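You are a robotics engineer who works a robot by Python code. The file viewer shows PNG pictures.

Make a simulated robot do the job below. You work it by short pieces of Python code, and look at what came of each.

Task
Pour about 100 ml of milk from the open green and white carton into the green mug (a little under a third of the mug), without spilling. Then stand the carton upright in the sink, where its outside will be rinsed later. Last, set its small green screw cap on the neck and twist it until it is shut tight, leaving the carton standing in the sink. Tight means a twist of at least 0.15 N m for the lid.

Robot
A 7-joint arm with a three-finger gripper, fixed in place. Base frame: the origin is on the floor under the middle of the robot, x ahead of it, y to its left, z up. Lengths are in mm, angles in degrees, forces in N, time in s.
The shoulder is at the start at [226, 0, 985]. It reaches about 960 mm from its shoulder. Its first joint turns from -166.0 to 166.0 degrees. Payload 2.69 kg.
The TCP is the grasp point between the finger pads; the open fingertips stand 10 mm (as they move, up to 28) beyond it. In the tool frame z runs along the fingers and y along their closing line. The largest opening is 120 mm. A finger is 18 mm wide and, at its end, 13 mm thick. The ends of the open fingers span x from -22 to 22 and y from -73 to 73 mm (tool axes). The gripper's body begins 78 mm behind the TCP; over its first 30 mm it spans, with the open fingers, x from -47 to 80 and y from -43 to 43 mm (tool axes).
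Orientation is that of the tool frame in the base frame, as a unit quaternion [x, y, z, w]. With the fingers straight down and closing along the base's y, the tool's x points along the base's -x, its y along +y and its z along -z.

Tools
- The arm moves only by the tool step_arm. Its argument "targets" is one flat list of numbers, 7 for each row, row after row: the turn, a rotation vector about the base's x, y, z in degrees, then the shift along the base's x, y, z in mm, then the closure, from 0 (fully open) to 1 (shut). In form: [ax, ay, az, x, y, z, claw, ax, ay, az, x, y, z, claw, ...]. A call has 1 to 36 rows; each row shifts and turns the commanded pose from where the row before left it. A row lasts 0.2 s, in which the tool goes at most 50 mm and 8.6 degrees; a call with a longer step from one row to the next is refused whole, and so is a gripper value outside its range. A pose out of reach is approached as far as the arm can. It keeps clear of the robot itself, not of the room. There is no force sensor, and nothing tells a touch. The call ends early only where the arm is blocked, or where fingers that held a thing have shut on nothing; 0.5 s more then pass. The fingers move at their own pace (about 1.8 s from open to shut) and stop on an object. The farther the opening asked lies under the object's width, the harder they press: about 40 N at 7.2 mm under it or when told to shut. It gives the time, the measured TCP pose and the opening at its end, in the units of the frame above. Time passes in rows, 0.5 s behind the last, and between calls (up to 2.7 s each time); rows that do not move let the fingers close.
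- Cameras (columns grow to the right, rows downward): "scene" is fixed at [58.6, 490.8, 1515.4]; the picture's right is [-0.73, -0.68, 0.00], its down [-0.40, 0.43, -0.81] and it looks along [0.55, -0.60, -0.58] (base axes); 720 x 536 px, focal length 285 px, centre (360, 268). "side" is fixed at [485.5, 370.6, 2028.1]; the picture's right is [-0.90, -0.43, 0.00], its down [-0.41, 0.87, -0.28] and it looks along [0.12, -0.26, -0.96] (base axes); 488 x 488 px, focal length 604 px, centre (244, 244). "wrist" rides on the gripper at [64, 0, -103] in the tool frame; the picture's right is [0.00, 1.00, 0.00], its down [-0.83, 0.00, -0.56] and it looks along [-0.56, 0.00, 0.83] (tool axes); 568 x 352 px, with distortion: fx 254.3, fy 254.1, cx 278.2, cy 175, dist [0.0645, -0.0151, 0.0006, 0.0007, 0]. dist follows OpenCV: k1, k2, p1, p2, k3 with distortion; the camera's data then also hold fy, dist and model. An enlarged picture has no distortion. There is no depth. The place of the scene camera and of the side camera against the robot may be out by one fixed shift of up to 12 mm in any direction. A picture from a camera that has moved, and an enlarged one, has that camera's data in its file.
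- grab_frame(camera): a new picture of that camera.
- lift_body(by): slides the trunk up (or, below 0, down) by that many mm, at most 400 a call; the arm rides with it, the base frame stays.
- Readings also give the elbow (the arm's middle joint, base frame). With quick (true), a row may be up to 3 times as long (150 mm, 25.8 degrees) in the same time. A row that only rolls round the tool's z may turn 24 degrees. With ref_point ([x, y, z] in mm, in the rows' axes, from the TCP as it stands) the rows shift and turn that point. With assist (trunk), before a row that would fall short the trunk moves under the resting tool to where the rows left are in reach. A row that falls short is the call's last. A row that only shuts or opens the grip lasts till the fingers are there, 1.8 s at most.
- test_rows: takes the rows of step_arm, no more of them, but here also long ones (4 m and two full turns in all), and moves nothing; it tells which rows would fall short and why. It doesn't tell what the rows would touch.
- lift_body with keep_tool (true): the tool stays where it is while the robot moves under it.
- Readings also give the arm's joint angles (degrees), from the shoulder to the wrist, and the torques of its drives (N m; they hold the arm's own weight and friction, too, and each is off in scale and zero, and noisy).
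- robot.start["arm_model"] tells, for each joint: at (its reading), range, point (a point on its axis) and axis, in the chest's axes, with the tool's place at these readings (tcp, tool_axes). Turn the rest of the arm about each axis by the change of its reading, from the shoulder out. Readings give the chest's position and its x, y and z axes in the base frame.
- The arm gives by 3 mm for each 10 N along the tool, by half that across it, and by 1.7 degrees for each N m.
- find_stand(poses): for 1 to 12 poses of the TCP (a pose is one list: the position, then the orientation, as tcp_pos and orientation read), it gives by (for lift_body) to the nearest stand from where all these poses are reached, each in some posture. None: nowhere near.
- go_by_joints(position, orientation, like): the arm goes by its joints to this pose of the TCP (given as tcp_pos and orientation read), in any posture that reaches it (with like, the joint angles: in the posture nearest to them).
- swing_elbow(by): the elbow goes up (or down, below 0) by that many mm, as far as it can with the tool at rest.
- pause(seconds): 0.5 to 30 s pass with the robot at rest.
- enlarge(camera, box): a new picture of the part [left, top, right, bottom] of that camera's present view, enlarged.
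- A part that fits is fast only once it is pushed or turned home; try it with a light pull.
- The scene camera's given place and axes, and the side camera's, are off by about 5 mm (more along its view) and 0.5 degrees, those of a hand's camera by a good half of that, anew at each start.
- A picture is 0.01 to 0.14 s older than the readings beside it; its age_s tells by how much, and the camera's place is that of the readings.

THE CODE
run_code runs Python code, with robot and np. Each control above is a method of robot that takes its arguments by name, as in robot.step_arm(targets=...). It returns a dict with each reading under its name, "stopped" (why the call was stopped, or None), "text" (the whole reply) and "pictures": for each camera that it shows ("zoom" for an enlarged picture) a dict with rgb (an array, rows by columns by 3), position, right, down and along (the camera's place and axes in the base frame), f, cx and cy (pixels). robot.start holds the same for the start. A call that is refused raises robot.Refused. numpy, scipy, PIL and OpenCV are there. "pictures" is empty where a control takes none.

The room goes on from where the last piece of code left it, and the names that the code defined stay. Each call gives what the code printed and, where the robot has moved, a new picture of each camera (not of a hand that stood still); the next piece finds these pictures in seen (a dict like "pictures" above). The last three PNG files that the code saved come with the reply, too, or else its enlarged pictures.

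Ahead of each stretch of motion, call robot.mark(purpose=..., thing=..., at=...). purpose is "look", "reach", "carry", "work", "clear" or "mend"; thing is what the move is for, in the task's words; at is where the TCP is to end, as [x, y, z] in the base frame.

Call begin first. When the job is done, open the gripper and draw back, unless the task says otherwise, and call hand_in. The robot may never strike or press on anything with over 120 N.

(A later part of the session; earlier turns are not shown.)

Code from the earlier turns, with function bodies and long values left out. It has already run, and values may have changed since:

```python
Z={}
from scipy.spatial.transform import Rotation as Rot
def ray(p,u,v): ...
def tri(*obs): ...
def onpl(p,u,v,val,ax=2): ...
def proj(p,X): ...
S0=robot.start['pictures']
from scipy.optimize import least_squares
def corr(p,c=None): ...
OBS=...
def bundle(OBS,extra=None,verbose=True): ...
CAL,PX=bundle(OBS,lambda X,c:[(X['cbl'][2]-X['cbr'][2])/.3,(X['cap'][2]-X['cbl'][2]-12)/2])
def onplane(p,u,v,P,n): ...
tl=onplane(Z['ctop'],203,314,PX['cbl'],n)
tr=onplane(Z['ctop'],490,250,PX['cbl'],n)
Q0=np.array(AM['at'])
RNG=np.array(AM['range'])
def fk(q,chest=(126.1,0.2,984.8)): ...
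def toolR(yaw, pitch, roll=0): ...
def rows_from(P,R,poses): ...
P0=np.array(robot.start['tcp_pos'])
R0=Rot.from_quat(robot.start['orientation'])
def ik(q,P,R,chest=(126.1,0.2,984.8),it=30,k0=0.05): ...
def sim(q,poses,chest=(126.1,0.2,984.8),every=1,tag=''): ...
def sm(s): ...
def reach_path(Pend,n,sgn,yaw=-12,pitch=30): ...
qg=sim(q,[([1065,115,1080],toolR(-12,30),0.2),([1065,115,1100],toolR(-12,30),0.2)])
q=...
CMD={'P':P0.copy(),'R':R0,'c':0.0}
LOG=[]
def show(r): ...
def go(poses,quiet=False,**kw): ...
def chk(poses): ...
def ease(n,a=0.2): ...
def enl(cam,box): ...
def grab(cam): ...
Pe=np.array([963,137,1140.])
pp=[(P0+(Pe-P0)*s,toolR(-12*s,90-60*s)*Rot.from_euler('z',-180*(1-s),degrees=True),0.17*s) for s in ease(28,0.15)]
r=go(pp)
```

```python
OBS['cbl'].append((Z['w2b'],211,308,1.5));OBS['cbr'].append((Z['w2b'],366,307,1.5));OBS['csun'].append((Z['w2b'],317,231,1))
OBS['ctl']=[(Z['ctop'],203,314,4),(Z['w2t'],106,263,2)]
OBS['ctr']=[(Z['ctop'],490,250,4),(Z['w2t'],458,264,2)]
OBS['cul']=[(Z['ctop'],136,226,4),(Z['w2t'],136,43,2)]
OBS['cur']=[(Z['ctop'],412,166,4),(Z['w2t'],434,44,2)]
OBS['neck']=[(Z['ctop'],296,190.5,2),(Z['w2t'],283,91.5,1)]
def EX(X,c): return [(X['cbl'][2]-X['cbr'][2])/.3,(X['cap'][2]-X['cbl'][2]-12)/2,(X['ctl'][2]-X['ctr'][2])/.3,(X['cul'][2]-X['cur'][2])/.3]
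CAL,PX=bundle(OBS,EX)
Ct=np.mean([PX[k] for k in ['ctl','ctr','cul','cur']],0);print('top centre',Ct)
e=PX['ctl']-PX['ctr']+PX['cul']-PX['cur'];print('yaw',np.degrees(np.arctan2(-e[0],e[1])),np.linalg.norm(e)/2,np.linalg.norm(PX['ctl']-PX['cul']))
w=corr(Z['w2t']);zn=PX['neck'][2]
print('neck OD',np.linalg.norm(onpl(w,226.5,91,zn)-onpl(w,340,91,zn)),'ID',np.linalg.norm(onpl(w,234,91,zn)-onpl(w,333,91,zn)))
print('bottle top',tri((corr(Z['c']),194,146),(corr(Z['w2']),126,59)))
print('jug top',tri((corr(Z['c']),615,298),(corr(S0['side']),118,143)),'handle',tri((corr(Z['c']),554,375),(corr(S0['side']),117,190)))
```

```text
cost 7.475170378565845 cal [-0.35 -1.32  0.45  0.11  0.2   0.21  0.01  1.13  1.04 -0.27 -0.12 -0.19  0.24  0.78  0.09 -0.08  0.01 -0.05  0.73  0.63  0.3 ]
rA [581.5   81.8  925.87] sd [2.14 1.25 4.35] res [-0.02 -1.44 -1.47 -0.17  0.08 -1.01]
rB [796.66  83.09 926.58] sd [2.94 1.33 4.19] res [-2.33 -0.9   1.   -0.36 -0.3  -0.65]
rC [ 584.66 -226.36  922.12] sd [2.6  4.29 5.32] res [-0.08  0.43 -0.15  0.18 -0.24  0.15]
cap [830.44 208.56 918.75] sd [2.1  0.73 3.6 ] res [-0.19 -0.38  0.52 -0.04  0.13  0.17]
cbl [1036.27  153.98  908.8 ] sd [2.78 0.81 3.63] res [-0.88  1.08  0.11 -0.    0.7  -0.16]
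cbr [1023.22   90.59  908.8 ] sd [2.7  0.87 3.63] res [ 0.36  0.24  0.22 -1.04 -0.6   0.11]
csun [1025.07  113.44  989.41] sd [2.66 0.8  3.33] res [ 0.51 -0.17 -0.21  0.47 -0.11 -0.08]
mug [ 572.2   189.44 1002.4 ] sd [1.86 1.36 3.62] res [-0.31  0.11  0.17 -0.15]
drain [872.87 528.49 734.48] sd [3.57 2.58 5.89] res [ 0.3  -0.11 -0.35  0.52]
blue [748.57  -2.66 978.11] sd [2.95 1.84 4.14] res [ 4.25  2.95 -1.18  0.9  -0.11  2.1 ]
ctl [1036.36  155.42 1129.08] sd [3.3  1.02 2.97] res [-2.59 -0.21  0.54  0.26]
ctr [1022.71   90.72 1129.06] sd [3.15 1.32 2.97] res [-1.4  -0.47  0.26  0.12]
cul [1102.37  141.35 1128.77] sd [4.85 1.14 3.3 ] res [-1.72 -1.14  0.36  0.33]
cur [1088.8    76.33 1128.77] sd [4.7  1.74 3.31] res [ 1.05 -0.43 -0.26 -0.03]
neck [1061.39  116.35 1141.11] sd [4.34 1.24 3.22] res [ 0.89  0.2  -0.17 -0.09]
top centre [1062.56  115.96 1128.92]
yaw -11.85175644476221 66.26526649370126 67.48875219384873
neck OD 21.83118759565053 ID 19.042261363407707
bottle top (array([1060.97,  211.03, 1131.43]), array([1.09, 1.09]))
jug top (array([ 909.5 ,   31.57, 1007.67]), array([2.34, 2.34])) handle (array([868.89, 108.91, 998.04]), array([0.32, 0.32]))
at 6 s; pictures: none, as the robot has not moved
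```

```python
G=np.array([1062,116,1084.]);Rg=toolR(-12,30)
Ps=CMD['P'].copy()
pp=[(Ps+(G-Ps)*s,Rg,0.17) for s in ease(8,0.35)]+[(G,Rg,0.485)]
chk(pp)
r=go(pp)
TQ0=np.array(r['joint torques'])
```

```text
rows 9 max turn 0.00 max shift 22.2
every row is in reach
t 9.6 stopped None pos [1063.9  115.2 1086.5] dP [ 1.9 -0.8  2.5] dR [-0.07 -0.24 -0.09] open 67.0
  q [   9.2  104.4  -76.5   45.2 -134.5   69.1   50.7] tq [ 0.47 28.95  4.83  1.1  -1.48 -1.24 -0.05] elbow [ 574.   -23.  1081.8] chest [126.4   0.3 984.1]
at 10 s; pictures: scene, wrist, side
```

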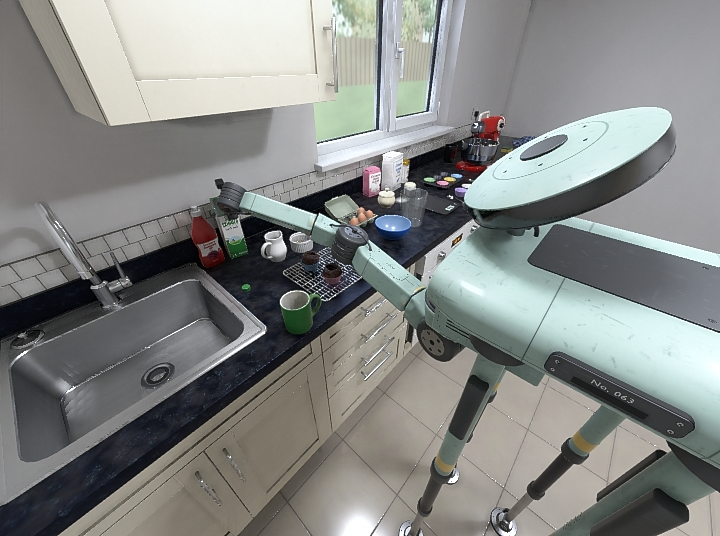

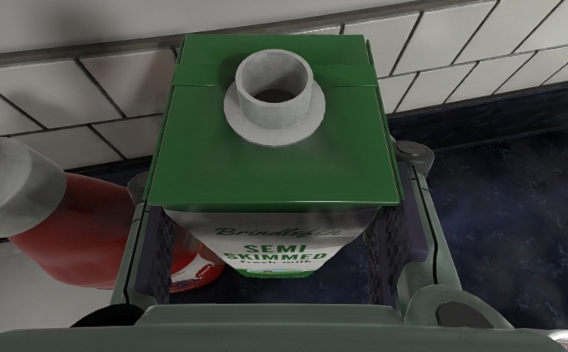

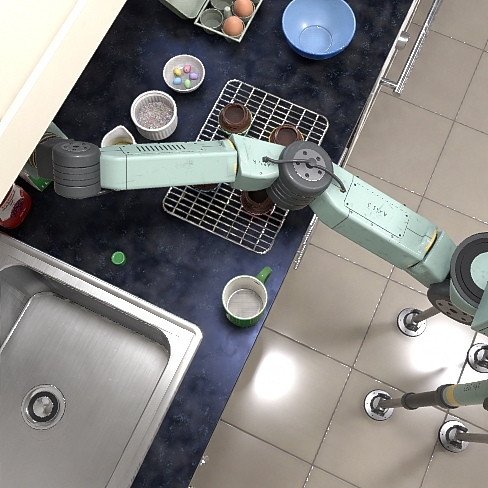

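```python
Z['w3']=enl('wrist',[120,20,440,220])
print({a:b for a,b in Z['w3'].items() if a!='rgb'})
for n_ in ['ctl','ctr','cul','cur','neck']: print(n_,proj(corr(Z['w3']),PX[n_]))
def simk(q,poses,k0,chest=(126.4,0.3,984.1),every=0):
    for i,(P,R,c) in enumerate(poses):
        q,ep,er,pts=ik(q,np.array(P,float),R,chest,it=12,k0=k0)
        if every and (i%every==0 or i==len(poses)-1): print(i,np.round(P),'q',np.round(q),'err %.0f %.0f'%(ep,er),'el',np.round(pts[3]),'wr',np.round(pts[5]))
    return q
p1=[(P0+(Pe-P0)*s,toolR(-12*s,90-60*s)*Rot.from_euler('z',-180*(1-s),degrees=True),0.17*s) for s in ease(28,0.15)]
p2=[(Ps+(G-Ps)*s,Rg,0.17) for s in ease(8,0.35)]
for k0 in (0,0.01,0.05,0.1,0.3):
    q1=simk(Q0,p1,k0);q2=simk(q1,p2,k0);print(k0,q1,q2)
print(np.array(LOG[0]['joint angles']),np.array(LOG[1]['joint angles']))
# null-space families at the pour pose
for yaw in (90,100,110):
    d=Rot.from_euler('z',yaw,degrees=True).apply([0,1,0])
    Pp=np.array([572,190,1060])-62*d
    for qq in ([59,57,-58,143,-109,47,-74],[65,80,-70,140,-130,40,-50],[65,100,-70,140,-150,40,-20],[65,120,-70,140,-160,40,0]):
        q,ep,er,pts=ik(qq,Pp,toolR(yaw,30,-90),k0=0)
        print(yaw,np.round(q),round(ep),np.round(pts[3]),np.round(pts[5]))
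```

```text
{'position': array([1004. ,  126.9, 1193.2]), 'right': array([-0.21, -0.98,  0.  ]), 'down': array([-0.88,  0.19, -0.44]), 'along': array([ 0.43, -0.1 , -0.9 ]), 'f': 453.0, 'cx': 281.2, 'cy': 270.9, 'age_s': 0.046, 'cam': 'wrist'}
ctl [[ 49.1  300.86]]
ctr [[484.41 300.71]]
cul [[119.9   15.05]]
cur [[423.72  15.44]]
neck [[267.85  83.48]]
0 [  21.21  118.64  -85.08   70.46 -118.19   76.56   65.64] [  10.26  110.24  -90.57   45.84 -121.53   64.41   54.79]
0.01 [  20.76  115.38  -80.64   70.46 -122.49   79.4    63.94] [  10.17  108.02  -85.34   45.84 -126.22   66.25   53.43]
0.05 [  19.64  110.74  -74.33   70.46 -128.81   83.26   61.14] [  10.02  106.71  -82.28   45.83 -128.98   67.29   52.56]
0.1 [  19.65  110.77  -74.38   70.46 -128.76   83.23   61.16] [  10.12  107.45  -84.01   45.83 -127.42   66.71   53.06]
0.3 [  19.84  111.45  -75.3    70.46 -127.82   82.68   61.6 ] [  10.2   108.39  -86.22   45.84 -125.43   65.95   53.67]
[  19.1  108.8  -71.8   70.5 -131.7   84.6   60. ] [   9.2  104.4  -76.5   45.2 -134.5   69.1   50.7]
90 [  59.   57.  -58.  142. -109.   46.  -75.] 0 [ 415. -252.  807.] [ 516.  -14. 1060.]
90 [  70.   81.  -71.  142. -114.   22.  -59.] 0 [ 378. -325.  938.] [ 516.  -14. 1060.]
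90 [  75.   95.  -77.  142. -142.    9.  -24.] 0 [ 354. -336. 1027.] [ 516.  -14. 1060.]
90 [  75.   99.  -78.  142. -164.    8.   -1.] 0 [ 348. -334. 1050.] [ 516.  -14. 1060.]
100 [ 57.  59. -58. 136. -90.  43. -92.] 0 [ 422. -252.  814.] [ 553.  -20. 1060.]
100 [ 69.  82. -72. 136. -74.  19. -99.] 0 [ 388. -320.  942.] [ 553.  -20. 1060.]
100 [  74.  103.  -81.  136. -139.   -8.  -26.] 0 [ 358. -325. 1072.] [ 553.  -20. 1060.]
100 [  73.  100.  -80.  136. -164.   -6.   -2.] 0 [ 362. -328. 1053.] [ 553.  -20. 1060.]
110 [  54.   58.  -56.  129.  -74.   47. -107.] 0 [ 438. -237.  813.] [ 589.  -21. 1060.]
110 [  61.   71.  -67.  129.  -61.   33. -116.] 0 [ 421. -287.  882.] [ 589.  -21. 1060.]
110 [  70.  110.  -86.  129. -140.  -24.  -24.] 0 [ 373. -307. 1108.] [ 589.  -21. 1060.]
110 [  69.  101.  -82.  129. -164.  -19.   -3.] 0 [ 383. -318. 1058.] [ 589.  -21. 1060.]
at 10 s; pictures: 028_zoom.png
```

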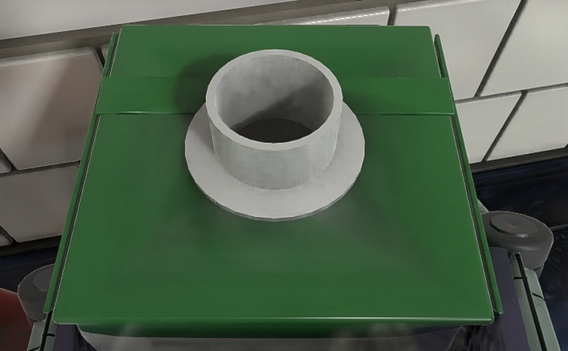

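```python
def tool_pose(r): return np.array(r['tcp_pos']),Rot.from_quat(r['orientation'])
w=corr(Z['w3'])
obj=np.array([[-33.1,33.1,0],[-33.1,-33.1,0],[33.1,33.1,0],[33.1,-33.1,0],[0,0,12.2]])
uv=np.array([[52,320],[494,320],[122,26],[430,26],[273.5,97.5]])
def rs(v):
    R=Rot.from_euler('ZYX',v[3:],degrees=True)
    return np.r_[(proj(w,R.apply(obj)+v[:3])-uv).ravel(),v[4:]/0.3]
s=least_squares(rs,[1062,116,1129,-12,0,0]);print(s.x,s.fun)
Pm,Rm=tool_pose(LOG[1])
Rc=Rot.from_euler('ZYX',s.x[3:],degrees=True)
print('top centre rel. TCP in carton axes',Rc.inv().apply(s.x[:3]-Pm))
print('cam rel',Rm.inv().apply(Z['w3']['position']-Pm), Rot.from_quat(LOG[0]['orientation']).inv().apply(Z['w2']['position']-np.array(LOG[0]['tcp_pos'])))
from scipy.interpolate import CubicSpline
def spline(W,n,a=0.2,wts=None):
    W=np.array(W,float);D=np.diff(W,axis=0)
    if wts is not None: D=D*wts
    t=np.r_[0,np.cumsum(np.linalg.norm(D,axis=1))];t/=t[-1]
    return CubicSpline(t,W,bc_type='natural')(ease(n,a))
MUG=np.array([572.2,189.4,1002.])
def pour_pose(th,yaw=70,back=15,h=60,side=0):
    Rc=Rot.from_euler('z',yaw,degrees=True)*Rot.from_euler('x',th,degrees=True)
    d=Rot.from_euler('z',yaw,degrees=True).apply([0,-1,0]);a=Rot.from_euler('z',yaw,degrees=True).apply([1,0,0])
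    lip=MUG-back*d+side*a+[0,0,h]
    return lip-Rc.apply(LIP),toolR(yaw,30,th),0.485
LIP=np.array([-3,-10,56.])
for yaw in (65,75,85):
    print('yaw',yaw)
    Pe2=pour_pose(25,yaw,back=75,h=110)[0]
    W=[[1062,116,1084,-12,0],[1050,119,1115,-12,0],[985,140,1135,-8,0],[880,225,1135,10,0],[720,310,1125,35,0],[570,315,1105,55,5],[*Pe2,yaw,25]]
    pp=[(w_[:3],toolR(w_[3],30,w_[4]),0.485) for w_ in spline(W,30,wts=[1,1,1,3,3])]
    q=simk(np.array(LOG[1]['joint angles']),pp,0.05,every=5)
    pp=[pour_pose(25+65*s,yaw,75-60*s,110-50*s) for s in np.linspace(0,1,10)]
    q=simk(q,pp,0.05,every=3)
    for qq in ([60,80,-60,140,-50,50,60],[70,100,-80,140,-20,50,40],[70,120,-90,140,0,50,20]):
        q,ep,er,pts=ik(qq,pp[-1][0],pp[-1][1],k0=0)
        print('  fam',np.round(q),round(ep),np.round(pts[3]),np.round(pts[5]))
```

```text
[1058.84  115.87 1128.8   -12.08   -0.41   -0.2 ] [ 0.47  0.05 -0.31  0.47 -1.04  0.91  0.46  1.34  0.26 -2.2  -1.35 -0.65]
top centre rel. TCP in carton axes [-4.79 -0.55 42.33]
cam rel [  62.36    1.14 -105.93] [  64.59    0.71 -102.62]
yaw 65
0 [1061.  116. 1087.] q [  10.  105.  -77.   46. -133.   69.   51.] err 0 0 el [ 573.  -23. 1084.] wr [ 862.  159. 1204.]
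5 [ 996.  135. 1134.] q [  18.  110.  -76.   63. -127.   76.   56.] err 0 0 el [ 556.  -69. 1117.] wr [ 795.  167. 1252.]
10 [ 879.  225. 1135.] q [  25.  108.  -67.   90. -121.   79.   57.] err 0 0 el [ 545. -115. 1110.] wr [ 679.  190. 1253.]
15 [ 755.  299. 1128.] q [  27.  105.  -60.  108. -115.   78.   55.] err 0 0 el [ 547. -129. 1092.] wr [ 579.  196. 1245.]
20 [ 607.  323. 1113.] q [  29.   99.  -50.  126. -104.   77.   53.] err 0 0 el [ 546. -149. 1062.] wr [ 480.  164. 1230.]
25 [ 501.  265. 1078.] q [ 39.  84. -40. 142. -86.  72.  54.] err 0 0 el [ 521. -209.  971.] wr [ 439.   67. 1190.]
29 [ 476.  238. 1065.] q [ 44.  78. -39. 145. -79.  71.  53.] err 0 0 el [ 498. -234.  935.] wr [ 435.   32. 1172.]
0 [ 476.  238. 1065.] q [ 45.  78. -39. 145. -79.  70.  53.] err 0 0 el [ 497. -235.  936.] wr [ 435.   32. 1172.]
3 [ 480.  235. 1064.] q [ 46.  69. -42. 143. -74.  65.  60.] err 0 0 el [ 483. -233.  881.] wr [ 472.   15. 1145.]
6 [ 491.  230. 1067.] q [ 48.  61. -46. 141. -69.  60.  67.] err 0 0 el [ 464. -225.  830.] wr [ 504.   -1. 1111.]
9 [ 509.  222. 1072.] q [ 50.  53. -49. 139. -66.  56.  76.] err 0 0 el [ 440. -213.  784.] wr [ 530.  -12. 1072.]
  fam [ 62.  69. -63. 139. -49.  39.  61.] 0 [ 412. -287.  868.] [ 530.  -12. 1072.]
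  fam [ 70.  86. -71. 139. -18.  29.  33.] 0 [ 381. -326.  971.] [ 530.  -12. 1072.]
  fam [ 73.  98. -76. 139.   9.  28.   7.] 0 [ 361. -331. 1041.] [ 530.  -12. 1072.]
yaw 75
0 [1061.  116. 1087.] q [  10.  105.  -77.   46. -133.   69.   51.] err 0 0 el [ 573.  -23. 1084.] wr [ 862.  159. 1204.]
5 [ 993.  137. 1135.] q [  18.  110.  -76.   64. -127.   77.   56.] err 0 0 el [ 555.  -71. 1117.] wr [ 792.  168. 1252.]
10 [ 874.  230. 1135.] q [  25.  108.  -67.   91. -121.   79.   57.] err 0 0 el [ 545. -116. 1110.] wr [ 674.  191. 1252.]
15 [ 744.  303. 1127.] q [  27.  104.  -59.  109. -114.   78.   54.] err 0 0 el [ 546. -131. 1090.] wr [ 571.  195. 1245.]
20 [ 592.  321. 1110.] q [  30.   98.  -49.  128. -103.   76.   54.] err 0 0 el [ 546. -153. 1057.] wr [ 471.  157. 1227.]
25 [ 492.  250. 1077.] q [ 40.  79. -39. 140. -79.  72.  44.] err 0 0 el [ 514. -215.  944.] wr [ 457.   46. 1188.]
29 [ 469.  220. 1065.] q [ 45.  73. -38. 142. -68.  72.  39.] err 0 0 el [ 491. -233.  906.] wr [ 464.   10. 1172.]
0 [ 469.  220. 1065.] q [ 45.  73. -38. 142. -68.  72.  39.] err 0 0 el [ 490. -235.  908.] wr [ 464.   10. 1172.]
3 [ 474.  219. 1064.] q [ 47.  67. -42. 139. -62.  68.  46.] err 0 0 el [ 479. -232.  868.] wr [ 504.   -0. 1145.]
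6 [ 485.  216. 1067.] q [ 48.  61. -46. 136. -56.  64.  55.] err 0 0 el [ 464. -225.  830.] wr [ 538.   -9. 1111.]
9 [ 504.  211. 1072.] q [ 50.  55. -50. 133. -51.  60.  64.] err 0 0 el [ 446. -217.  795.] wr [ 565.  -17. 1072.]
  fam [ 58.  65. -60. 133. -40.  51.  53.] 0 [ 429. -266.  848.] [ 565.  -17. 1072.]
  fam [ 66.  83. -71. 133. -15.  42.  29.] 0 [ 401. -315.  950.] [ 565.  -17. 1072.]
  fam [ 70.  97. -77. 133.   9.  41.   6.] 0 [ 377. -324. 1038.] [ 565.  -17. 1072.]
yaw 85
0 [1061.  116. 1087.] q [  10.  105.  -77.   46. -133.   69.   51.] err 0 0 el [ 573.  -23. 1084.] wr [ 862.  159. 1204.]
5 [ 990.  138. 1135.] q [  18.  110.  -76.   65. -127.   77.   56.] err 0 0 el [ 555.  -73. 1117.] wr [ 788.  168. 1252.]
10 [ 869.  235. 1135.] q [  26.  108.  -67.   92. -121.   78.   57.] err 0 0 el [ 545. -116. 1109.] wr [ 669.  192. 1252.]
15 [ 731.  307. 1126.] q [  27.  104.  -58.  111. -113.   78.   54.] err 0 0 el [ 546. -132. 1088.] wr [ 561.  194. 1244.]
20 [ 576.  317. 1106.] q [  31.   97.  -48.  130. -101.   76.   54.] err 0 0 el [ 545. -159. 1048.] wr [ 464.  147. 1224.]
25 [ 485.  235. 1075.] q [ 41.  75. -38. 138. -70.  74.  34.] err 0 0 el [ 509. -217.  921.] wr [ 480.   27. 1186.]
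29 [ 465.  202. 1065.] q [ 45.  70. -37. 137. -59.  76.  26.] err 0 0 el [ 489. -229.  888.] wr [ 497.   -6. 1172.]
0 [ 465.  202. 1065.] q [ 45.  70. -38. 137. -58.  76.  26.] err 0 0 el [ 488. -231.  890.] wr [ 497.   -6. 1172.]
3 [ 470.  201. 1064.] q [ 46.  66. -43. 133. -51.  73.  35.] err 0 0 el [ 479. -230.  864.] wr [ 538.   -9. 1145.]
6 [ 482.  200. 1067.] q [ 48.  62. -48. 130. -44.  70.  44.] err 0 0 el [ 468. -226.  838.] wr [ 573.  -12. 1111.]
9 [ 502.  199. 1072.] q [ 49.  58. -53. 127. -39.  65.  53.] err 0 0 el [ 456. -221.  813.] wr [ 601.  -15. 1072.]
  fam [ 54.  64. -58. 127. -33.  61.  47.] 0 [ 447. -248.  843.] [ 601.  -15. 1072.]
  fam [ 62.  81. -70. 127. -12.  54.  26.] 0 [ 422. -300.  940.] [ 601.  -15. 1072.]
  fam [ 67.  97. -79. 127.   9.  54.   6.] 0 [ 400. -313. 1036.] [ 601.  -15. 1072.]
at 10 s; pictures: none, as the robot has not moved
```

```python
LIP=np.array([-4.5,-10.5,55.])
def swing(q,P,R,zt):
    for i in range(200):
        p,r_,pts,axs=fk(q)
        if pts[3][2]>=zt or q[1]>121 or q[5]>112: break
        J=np.vstack([np.cross(axs,p-pts).T/300,axs.T]);nv=np.linalg.svd(J)[2][-1]
        if fk(q+nv)[2][3][2]<pts[3][2]: nv=-nv
        q=ik(q+nv*2,P,R,it=3,k0=0)[0]
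    return q
for yaw in (70,80):
    print('yaw',yaw)
    Pe2=pour_pose(20,yaw,back=80,h=190)[0]
    W=[[1062,116,1084,-12,0],[1050,119,1115,-12,0],[985,138,1145,-9,0],[860,215,1170,5,0],[710,285,1180,25,0],[570,285,1170,50,3],[*Pe2,yaw,20]]
    pp=[(w_[:3],toolR(w_[3],30,w_[4]),0.485) for w_ in spline(W,30,wts=[1,1,1,3,3])]
    q=simk(np.array(LOG[1]['joint angles']),pp,0.05,every=5)
    q=swing(q,pp[-1][0],pp[-1][1],1200)
    pp=[pour_pose(20+70*s,yaw,80-65*s,190-130*s) for s in np.linspace(0,1,10)]
    q=simk(q,pp,0.05,every=3)
```

```text
yaw 70
0 [1061.  116. 1087.] q [  10.  105.  -77.   46. -133.   69.   51.] err 0 0 el [ 573.  -23. 1084.] wr [ 862.  159. 1204.]
5 [1001.  133. 1142.] q [  16.  111.  -77.   60. -127.   77.   55.] err 0 0 el [ 556.  -61. 1120.] wr [ 800.  168. 1259.]
10 [ 873.  206. 1168.] q [  24.  112.  -66.   87. -121.   85.   60.] err 0 0 el [ 538. -106. 1133.] wr [ 669.  195. 1286.]
15 [ 745.  274. 1180.] q [  26.  111.  -56.  104. -114.   88.   60.] err 0 0 el [ 536. -116. 1131.] wr [ 554.  205. 1297.]
20 [ 607.  293. 1175.] q [  29.  105.  -43.  121. -101.   86.   55.] err 0 0 el [ 536. -145. 1102.] wr [ 459.  153. 1293.]
25 [ 499.  250. 1153.] q [ 35.  90. -30. 132. -79.  80.  49.] err 0 0 el [ 533. -189. 1016.] wr [ 436.   53. 1267.]
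29 [ 472.  231. 1144.] q [ 37.  86. -28. 134. -70.  78.  48.] err 0 0 el [ 524. -206.  989.] wr [ 440.   25. 1254.]
0 [ 472.  231. 1144.] q [ 84. 121. -42. 134. -14.  37.  -2.] err 0 0 el [ 279. -292. 1190.] wr [ 440.   25. 1255.]
3 [ 476.  229. 1116.] q [ 77. 112. -54. 136. -11.  36.   6.] err 0 0 el [ 329. -311. 1136.] wr [ 482.   10. 1202.]
6 [ 488.  225. 1093.] q [ 72. 102. -64. 137.  -7.  35.  13.] err 0 0 el [ 364. -323. 1071.] wr [ 520.   -4. 1140.]
9 [ 508.  218. 1072.] q [ 70.  91. -74. 136.  -3.  34.  18.] err 0 0 el [ 380. -327. 1002.] wr [ 549.  -14. 1073.]
yaw 80
0 [1061.  116. 1087.] q [  10.  105.  -77.   46. -133.   69.   51.] err 0 0 el [ 573.  -23. 1084.] wr [ 862.  159. 1204.]
5 [ 997.  134. 1142.] q [  17.  111.  -76.   61. -127.   77.   55.] err 0 0 el [ 555.  -63. 1121.] wr [ 796.  168. 1260.]
10 [ 866.  211. 1169.] q [  25.  112.  -66.   88. -121.   85.   60.] err 0 0 el [ 538. -107. 1133.] wr [ 663.  196. 1287.]
15 [ 733.  279. 1180.] q [  26.  111.  -55.  106. -113.   88.   60.] err 0 0 el [ 536. -117. 1130.] wr [ 543.  203. 1297.]
20 [ 590.  290. 1173.] q [ 30. 104. -41. 123. -99.  85.  54.] err 0 0 el [ 536. -150. 1095.] wr [ 450.  142. 1290.]
25 [ 490.  235. 1151.] q [ 35.  86. -28. 131. -72.  80.  41.] err 0 0 el [ 533. -192.  991.] wr [ 456.   32. 1265.]
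29 [ 466.  213. 1144.] q [ 37.  82. -27. 131. -62.  79.  36.] err 0 0 el [ 524. -204.  964.] wr [ 470.    5. 1254.]
0 [ 466.  213. 1144.] q [ 85. 120. -47. 131.  -2.  45. -21.] err 0 0 el [ 281. -295. 1185.] wr [ 470.    5. 1255.]
3 [ 471.  212. 1116.] q [ 76. 113. -58. 131.   0.  46. -10.] err 0 0 el [ 332. -309. 1140.] wr [ 515.   -3. 1202.]
6 [ 483.  210. 1093.] q [ 71. 104. -68. 131.   3.  47.  -1.] err 0 0 el [ 369. -316. 1086.] wr [ 554.  -10. 1140.]
9 [ 504.  206. 1072.] q [ 68.  96. -78. 130.   8.  47.   8.] err 0 0 el [ 392. -318. 1030.] wr [ 584.  -15. 1073.]
at 10 s; pictures: none, as the robot has not moved
```

```python
C=0.485
W=[[1062,116,1084,-12,0],[1056,117.3,1108,-12,0],[1035,122,1130,-12,0]]
pa=[(w_[:3],toolR(w_[3],30,w_[4]),C) for w_ in spline(W,5,a=0.4)]
W=[[1035,122,1130,-12,0],[975,141,1150,-9,0],[860,205,1172,5,0],[720,262,1188,25,0],[590,275,1185,46,0]]
pb=[(w_[:3],toolR(w_[3],30,w_[4]),C) for w_ in spline(W,22,a=0.3,wts=[1,1,1,3,3])]
chk(pa+pb)
robot.mark(purpose='carry',thing='milk carton',at=[590,275,1185])
r=go(pa)
if r['stopped'] is None and r['opening']>60:
    r=go(pb)
```

```text
rows 27 max turn 4.64 max shift 31.8
every row is in reach
t 11.6 stopped None pos [1036.6  121.3 1130. ] dP [ 1.6 -0.7  0. ] dR [-0.13  0.02 -0.4 ] open 67.0
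  q [  10.4  108.1  -74.8   48.6 -132.3   74.1   50.4] tq [ 0.11 35.94  6.5   1.22 -3.26 -2.77 -0.04] elbow [ 566.5  -26.4 1105.7] chest [126.8   0.8 983.9]
t 16.2 stopped None pos [ 590.7  274.5 1186.4] dP [ 0.7 -0.5  1.4] dR [-0.12 -0.14 -0.03] open 67.0
  q [ 29.8 103.1 -37.9 122.2 -97.5  88.4  50.9] tq [-0.24 17.38  7.75 -7.71 -3.31 -2.73 -0.03] elbow [ 535.7 -152.  1093.7] chest [126.6   0.8 984. ]
at 16 s; pictures: scene, wrist, side
```

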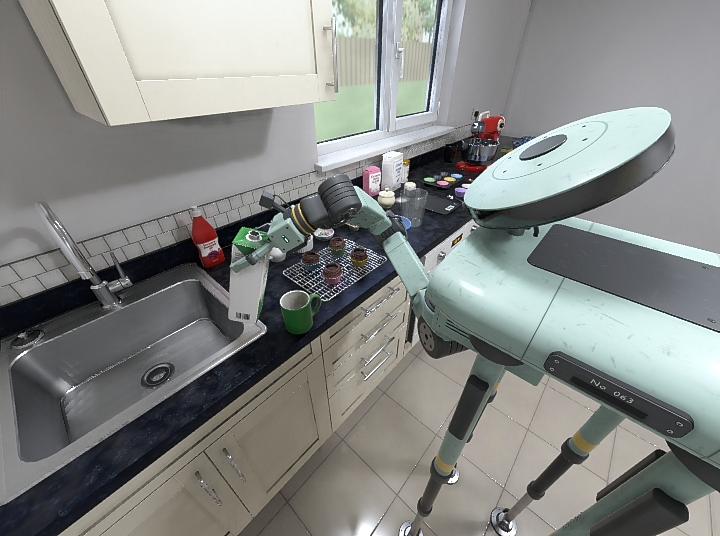

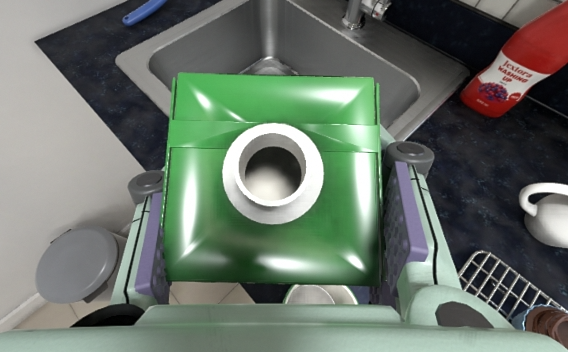

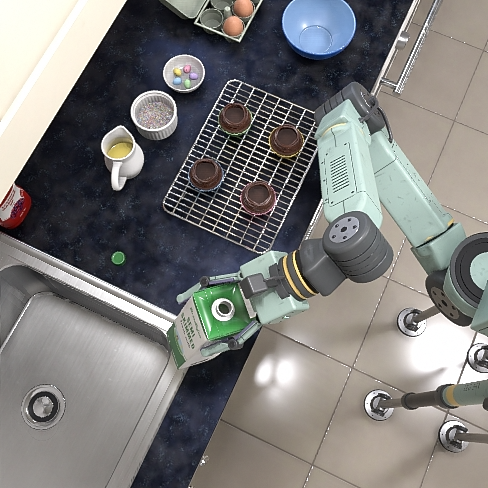

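```python
Z['w4a']=seen['wrist'];Z['w4a']['cam']='wrist'
Z['w4']=enl('wrist',[90,60,470,300])
Z['s4']=enl('scene',[190,190,350,340])
Z['d4']=enl('side',[150,230,310,390])
b=grab('wrist')
print(np.abs(b['rgb'].astype(float)-Z['w4a']['rgb']).mean())
```

```text
2.3100508829492106
at 16 s; pictures: 033_zoom.png, 034_zoom.png, 035_zoom.png
```

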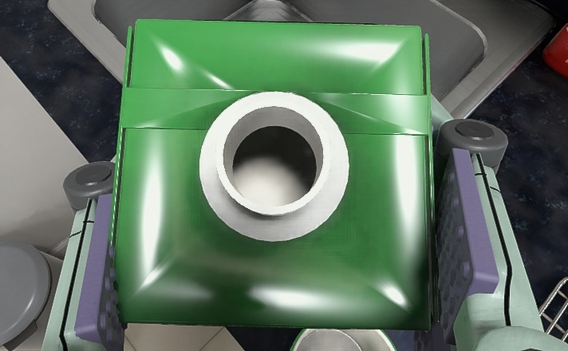

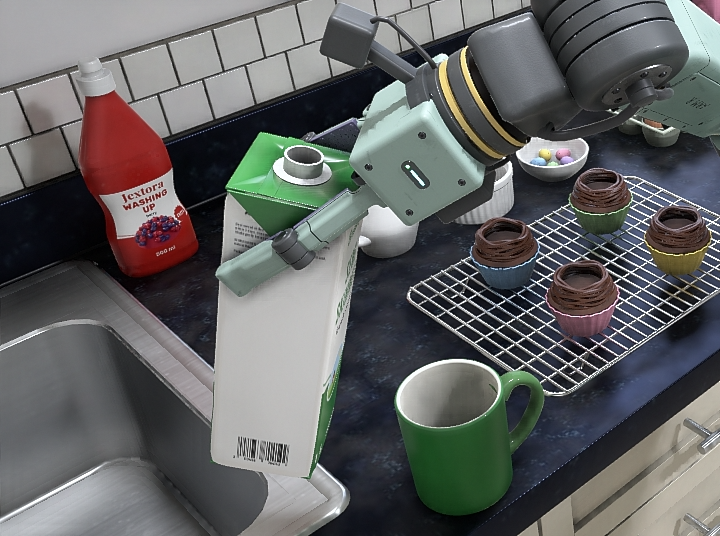

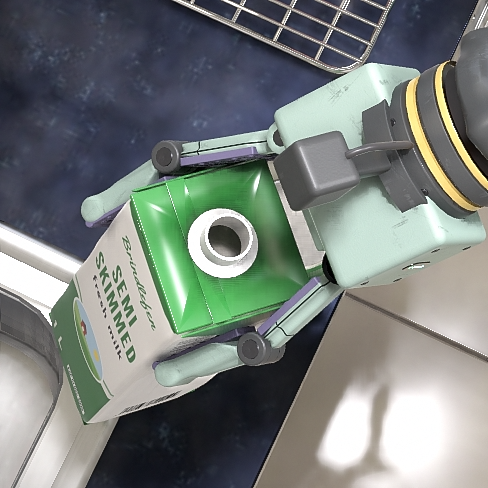

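```python
H=220.2
CP={'fl':[-33.1,33.1,0],'fr':[-33.1,-33.1,0],'bl':[33.1,33.1,0],'br':[33.1,-33.1,0],'neck':[0,0,12.2],
    'Fl':[-32.4,32.4,-H],'Fr':[-32.4,-32.4,-H],'Bl':[32.4,32.4,-H],'Br':[32.4,-32.4,-H]}
def fitc(obs,x0):
    def rs(v):
        R=Rot.from_euler('ZYX',v[3:],degrees=True)
        return np.concatenate([(proj(corr(p),R.apply(CP[k])+v[:3])[0]-[u,w])/sg for p,k,u,w,sg in obs])
    s=least_squares(rs,x0);print('fit',s.x,'res',s.fun);return s.x
ow=[(Z['w4'],'fl',117,323,2),(Z['w4'],'fr',430,329,2),(Z['w4'],'bl',136,19,2),(Z['w4'],'br',421,25,2),(Z['w4'],'neck',272.5,161,1)]
of=[(Z['s4'],'neck',303.5,156,2),(Z['s4'],'bl',227,188,2),(Z['s4'],'br',261,132,2),(Z['s4'],'Bl',212,461,2),(Z['s4'],'Fl',309,479,2),
    (Z['d4'],'neck',227,237,2),(Z['d4'],'br',131,193,2),(Z['d4'],'bl',175,336,2),(Z['d4'],'Br',50,310,2),(Z['d4'],'Bl',85,425,2)]
x1=fitc(ow,[580,265,1220,46,-20,0]);x2=fitc(of,[580,265,1220,46,-20,0])
for r_ in [robot.start]+LOG:
    p,R_,pts,axs=fk(np.array(r_['joint angles']))
    lev=np.array([np.cross(p-pts[i],[0,0,1])@axs[i] for i in range(7)])/1000
    print('lever',lev*1000,'tq',np.array(r_['joint torques']))
r=robot.pause(seconds=0.5);show(r)
Z['w5']=enl('wrist',[90,60,470,300])
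```

```text
fit [ 573.06  259.27 1218.6    45.14  -20.2    -0.74] res [-0.9  -0.97  0.07 -0.51 -1.21  1.58  1.15  0.19  0.38 -0.06]
fit [ 573.75  256.93 1219.98   44.08  -17.12    0.28] res [ 1.16 -0.55 -0.57 -0.1   0.77  0.14 -0.31  0.1   0.79  0.02  0.55  0.35 -1.05  0.22 -0.25  0.18 -0.06  0.25 -0.37 -0.15]
lever [   0.    104.88  239.57 -222.53   -0.13   -0.2     0.  ] tq [ 0.27 12.72  4.67 -7.07  0.   -0.09  0.  ]
lever [   0.    652.37  350.02   -4.49 -176.1  -102.39   -0.03] tq [ 0.42 24.03  5.95 -0.67 -1.78 -1.   -0.1 ]
lever [   0.    807.27  239.69   56.01 -147.88 -129.24   -0.03] tq [ 0.47 28.95  4.83  1.1  -1.48 -1.24 -0.05]
lever [   0.    774.35  252.33   44.7  -151.21 -129.64   -0.03] tq [ 0.11 35.94  6.5   1.22 -3.26 -2.77 -0.04]
lever [   0.    179.22  407.06 -185.46 -158.68 -128.02   -0.03] tq [-0.24 17.38  7.75 -7.71 -3.31 -2.73 -0.03]
t 16.7 stopped None pos [ 590.3  274.8 1186.3] dP [ 0.3 -0.2  1.3] dR [-0.19 -0.11 -0.21] open 67.0
  q [ 29.8 103.1 -38.  122.2 -97.5  88.4  51. ] tq [ 0.32 16.72  7.74 -8.24 -3.46 -2.8  -0.05] elbow [ 535.7 -152.  1093.7] chest [126.5   0.9 984.1]
at 17 s; pictures: scene, wrist, side, 038_zoom.png
```

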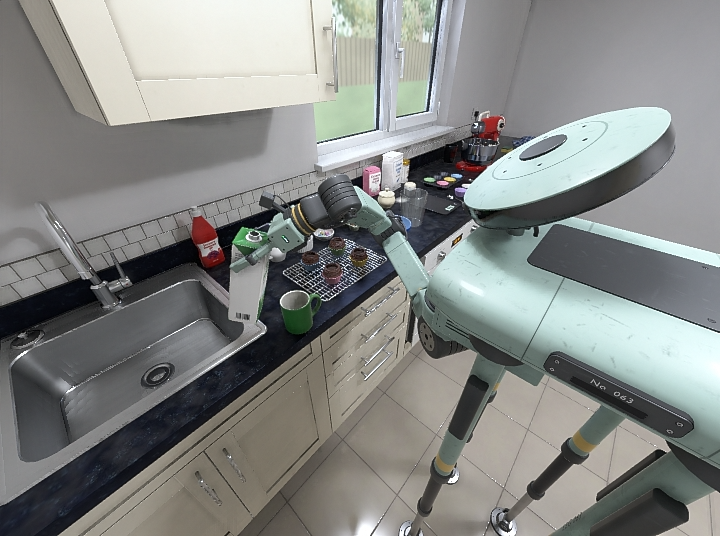

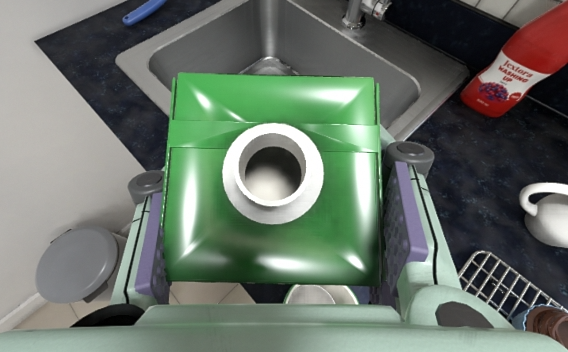

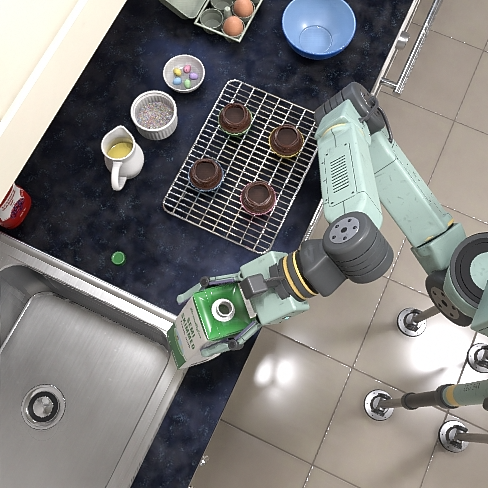

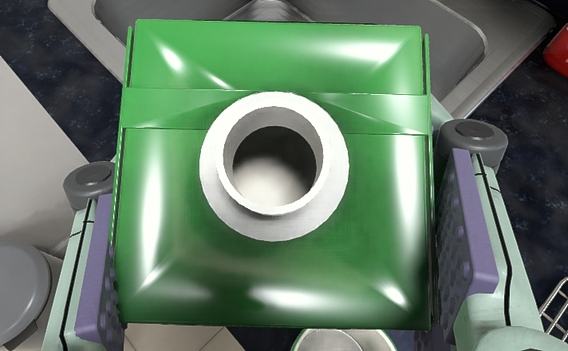

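```python
WT={'position':np.array([64,0,-103.]),'right':np.array([0,1,0.]),'down':np.array([-0.8315,0,-0.5555]),'along':np.array([-0.5555,0,0.8315]),'f':254.3,'fy':254.1,'cx':278.2,'cy':175,'dist':S0['wrist']['dist']}
for o,a,b in [(120,(37,210),(530,177)),(100.5,(88,193),(476,162)),(67,(147,179),(409,150))]:
    print(o,onpl(WT,*a,11,0),onpl(WT,*b,24,0))
print('tips120',onpl(WT,152,141,9,0),onpl(WT,410,117,22,0),'padbase',onpl(WT,80,205,9,0),onpl(WT,490,171,22,0))
print('tips100',onpl(WT,176,134,9,0),onpl(WT,381,110,22,0),'padbase',onpl(WT,121,187,9,0),onpl(WT,434,157,22,0))
print('prox pad now',onpl(WT,163,194,9,0),onpl(WT,150,285,9,0),onpl(WT,396,163,22,0),onpl(WT,411,250,22,0))
Z['d5']=enl('side',[165,260,265,370])
Z['s5']=enl('scene',[218,210,298,280])
Z['w5b']=enl('wrist',[228,135,320,215])
```

```text
120 [ 11.   -72.55 -42.55] [ 24.    67.36 -44.02]
100.5 [ 11.   -62.92 -34.34] [ 24.    58.57 -36.14]
67 [ 11.   -47.42 -26.25] [ 24.    42.6  -28.43]
tips120 [  9.   -60.37   8.65] [22.   57.86  5.8 ] padbase [  9.   -63.92 -38.04] [ 22.    62.17 -37.96]
tips100 [  9.   -51.77  16.75] [22.   48.44 15.09] padbase [  9.   -56.11 -28.35] [ 22.    50.56 -29.57]
prox pad now [  9.   -39.92 -32.51] [  9.   -29.87 -66.8 ] [ 22.    37.14 -33.3 ] [ 22.    26.98 -67.57]
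at 17 s; pictures: 040_zoom.png, 041_zoom.png, 042_zoom.png
```

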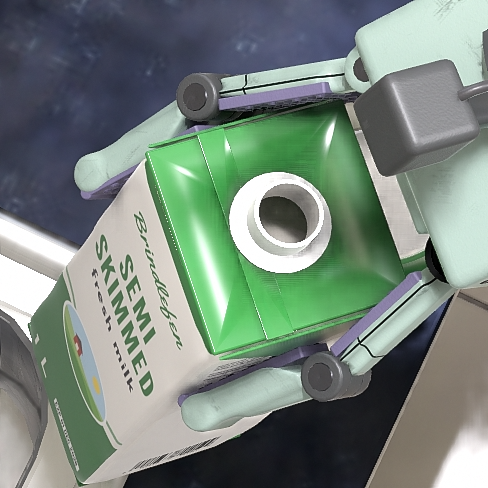

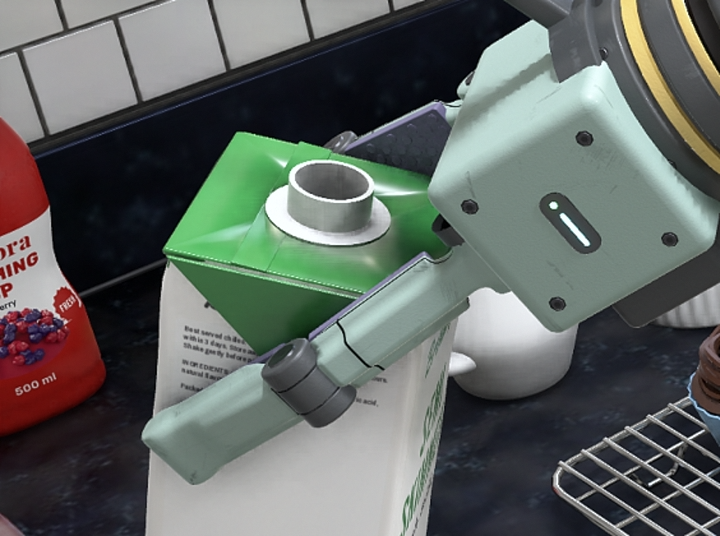

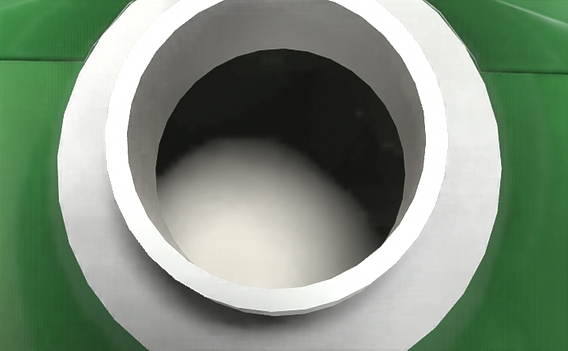

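```python
Pm,Rm=tool_pose(r)
Rc=Rot.from_euler('ZYX',[45.3,-17.8,0],degrees=True);Tc=np.array([573.2,258.7,1219.])
edge_t=Rm.inv().apply(Tc+Rc.apply([-34,0,-H])-Pm);print('edge in tool',edge_t,'world',Tc+Rc.apply([-34,0,-H]))
ZC=908.6
YAW=90
Cb=np.array([715,186,ZC])
E=Cb+Rot.from_euler('z',YAW,degrees=True).apply([-34,0,0])+[0,0,-2.0]
def lean_pose(p,dz=0):
    R=toolR(YAW,p);return E-R.apply(edge_t)+[0,0,dz],R,C
Pa=lean_pose(30,14)[0];print(Pa,lean_pose(47.8)[0])
W=[[590,275,1185,46],[655,245,1185,60],[705,175,1160,80],[Pa[0],Pa[1]+2,Pa[2]+22,89],[*Pa,90]]
pc=[(w_[:3],toolR(w_[3],30),C) for w_ in spline(W,14,a=0.35,wts=[1,1,1,3])]
pd=[lean_pose(30,14*(1-s)) for s in ease(3,.4)]+[lean_pose(30+17.8*s) for s in ease(8,.3)]
for P_,R_,_ in pc[::2]:
    e_=P_+R_.apply(edge_t);print('edge',e_,np.linalg.norm(e_[:2]-MUG[:2]))
qn=np.array(r['joint angles'])
print('no swing');simk(qn,pc+pd,0.05,every=6)
print('swing');q=swing(qn,CMD['P'],CMD['R'],1185);q=simk(q,pc+pd,0.05,every=6)
PIT=35
NECK=np.array([24*np.cos(np.radians(PIT)),0,80-24*np.sin(np.radians(PIT))+12.2])
def pour_pose(th,yaw=90,back=18,h=65,side=0):
    Rz=Rot.from_euler('z',yaw,degrees=True);Rc=Rz*Rot.from_euler('x',-th,degrees=True)
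    lip=MUG+Rz.apply([side,-back,h])
    return lip-Rc.apply(NECK+[0,10,0]),toolR(yaw,PIT,-th),C
pp=[pour_pose(*w_) for w_ in spline([[0,90,133,140],[10,92,100,160],[30,95,25,115],[50,95,20,75],[80,95,18,62]],20,wts=[3,3,1,1])]
print('pour');q=simk(q,pp,0.05,every=3)
```

```text
edge in tool [-156.41   -1.41  103.77] world [597.78 283.54 998.95]
[ 716.41  140.33 1107.94] [ 716.41  198.16 1088.54]
edge [599.53 283.52 997.78] 98.00841738784696
edge [618.88 276.55 998.63] 98.86041578622024
edge [654.22 259.52 998.24] 107.91062114681647
edge [685.78 227.92 990.03] 119.93565506271123
edge [705.87 186.07 972.34] 133.71483119271647
edge [714.94 155.39 946.42] 146.7400928523768
edge [715.1  152.04 923.72] 147.70541742885902
no swing
0 [ 593.  274. 1185.] q [ 30. 103. -38. 122. -97.  87.  50.] err 0 0 el [ 535. -155. 1091.] wr [ 452.  126. 1303.]
6 [ 683.  217. 1177.] q [ 34.  90. -37. 105. -81.  81.   7.] err 0 0 el [ 537. -184. 1010.] wr [ 609.   26. 1295.]
12 [ 716.  140. 1111.] q [ 38.  81. -40.  92. -63.  90. -27.] err 0 0 el [ 523. -205.  957.] wr [ 716.  -64. 1229.]
18 [ 716.  149. 1094.] q [ 41.  84. -46.  93. -61.  86. -29.] err 0 0 el [ 515. -217.  972.] wr [ 716.  -49. 1221.]
24 [ 716.  198. 1089.] q [ 36.  97. -54.  88. -61.  89. -26.] err 0 0 el [ 531. -185. 1049.] wr [ 716.   40. 1263.]
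swing
0 [ 593.  274. 1185.] q [ 48. 118. -45. 122. -85.  65.  51.] err 0 0 el [ 451. -211. 1173.] wr [ 452.  126. 1303.]
6 [ 683.  217. 1177.] q [ 41.  95. -43. 105. -74.  73.   5.] err 0 0 el [ 512. -214. 1043.] wr [ 609.   26. 1295.]
12 [ 716.  140. 1111.] q [ 42.  84. -44.  92. -59.  86. -29.] err 0 0 el [ 513. -221.  974.] wr [ 716.  -64. 1229.]
18 [ 716.  149. 1094.] q [ 43.  86. -49.  93. -57.  83. -31.] err 0 0 el [ 508. -227.  985.] wr [ 716.  -49. 1221.]
24 [ 716.  198. 1089.] q [ 37.  99. -56.  88. -59.  87. -27.] err 0 0 el [ 526. -189. 1058.] wr [ 716.   40. 1263.]
pour
0 [ 714.  170. 1065.] q [ 44.  87. -54.  96. -58.  80. -31.] err 0 0 el [ 507. -228.  986.] wr [ 713.  -23. 1200.]
3 [ 701.  173. 1084.] q [ 45.  88. -52. 100. -60.  77. -34.] err 0 0 el [ 500. -236.  995.] wr [ 687.  -20. 1217.]
6 [ 668.  176. 1081.] q [ 49.  86. -51. 111. -64.  73. -37.] err 0 0 el [ 483. -255.  981.] wr [ 637.  -19. 1208.]
9 [ 646.  176. 1052.] q [ 54.  80. -52. 122. -71.  67. -42.] err 0 0 el [ 460. -273.  945.] wr [ 594.  -22. 1168.]
12 [ 658.  177. 1035.] q [ 57.  74. -55. 128. -83.  60. -51.] err 0 0 el [ 443. -279.  906.] wr [ 576.  -24. 1126.]
15 [ 669.  178. 1044.] q [ 58.  69. -57. 132. -94.  52. -63.] err 0 0 el [ 431. -277.  874.] wr [ 562.  -25. 1098.]
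18 [ 671.  178. 1059.] q [ 59.  66. -58. 134. -99.  46. -71.] err 0 0 el [ 425. -273.  856.] wr [ 555.  -25. 1085.]
19 [ 671.  178. 1060.] q [ 59.  66. -58. 134. -99.  46. -72.] err 0 0 el [ 425. -273.  855.] wr [ 555.  -25. 1084.]
at 17 s; pictures: none, as the robot has not moved
```

```python
MID=RNG.mean(1);HALF=(RNG[:,1]-RNG[:,0])/2
def sim2(q,poses,k,pw,every=0,chest=(126.4,0.5,984.1)):
    q=np.array(q,float);dmin=1e9
    for i,(P,R,c) in enumerate(poses):
        P=np.array(P,float)
        p,r_,pts,axs=fk(q,chest);J=np.vstack([np.cross(axs,p-pts).T/300,axs.T]);nv=np.linalg.svd(J)[2][-1]
        u=(q-MID)/HALF;g=-k*np.sign(u)*np.abs(u)**pw*100/HALF
        q=q+nv*(nv@g)
        q,ep,er,pts=ik(q,P,R,chest,it=4,k0=0)
        S=np.vstack([np.linspace(pts[1],pts[3],20),np.linspace(pts[3],pts[5],20)])
        dc=np.hypot(np.maximum(0,528-S[:,0]),np.maximum(0,S[:,2]-ZC)).min();dmin=min(dmin,dc)
        if every and (i%every==0 or i==len(poses)-1): print(i,np.round(P),'q',np.round(q),'err %.0f'%ep,'el',np.round(pts[3]),'wr',np.round(pts[5]),'clear %.0f'%dc)
    if every: print('min clear',round(dmin))
    return q
segs=[(Q0,p1,LOG[0]),(LOG[0]['joint angles'],p2,LOG[1]),(LOG[1]['joint angles'],pa,LOG[2]),(LOG[2]['joint angles'],pb,LOG[3])]
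for pw,ks in [(1,(0,.3,.6,1,2)),(3,(.5,1,2,4)),(5,(2,5,10))]:
    for k in ks:
        print(pw,k,[np.round((sim2(a,b,k,pw)-np.array(c['joint angles']))[[0,2]],1) for a,b,c in segs])
```

```text
1 0 [array([  2.2, -13.4]), array([0.3, 0.3]), array([0.4, 0.3]), array([ 0.5, -0.5])]
1 0.3 [array([  2.1, -13. ]), array([0.3, 0.5]), array([0.4, 0.3]), array([ 0.4, -0.4])]
1 0.6 [array([  2.1, -12.7]), array([0.3, 0.7]), array([0.4, 0.4]), array([ 0.2, -0.4])]
1 1 [array([  2.1, -12.2]), array([0.3, 0.9]), array([0.4, 0.6]), array([ 0.1, -0.3])]
1 2 [array([  1.9, -11. ]), array([0.2, 1.5]), array([0.3, 0.8]), array([-0.3, -0.1])]
3 0.5 [array([  2.1, -12.5]), array([0.3, 0.3]), array([0.4, 0.2]), array([ 0.5, -0.5])]
3 1 [array([  2. , -11.7]), array([0.3, 0.3]), array([0.4, 0.2]), array([ 0.6, -0.5])]
3 2 [array([  1.8, -10.1]), array([0.3, 0.3]), array([0.4, 0.1]), array([ 0.6, -0.5])]
3 4 [array([ 1.5, -7.2]), array([0.4, 0.3]), array([ 0.4, -0. ]), array([ 0.8, -0.6])]
5 2 [array([ 1.8, -9.4]), array([0.4, 0.2]), array([0.4, 0.1]), array([ 0.2, -0.3])]
5 5 [array([ 1. , -4.5]), array([0.4, 0.1]), array([ 0.5, -0.2]), array([-0. , -0.2])]
5 10 [array([ 0. , -0.2]), array([ 0.4, -0.2]), array([ 0.5, -0.6]), array([ 0.1, -0.3])]
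at 17 s; pictures: none, as the robot has not moved
```

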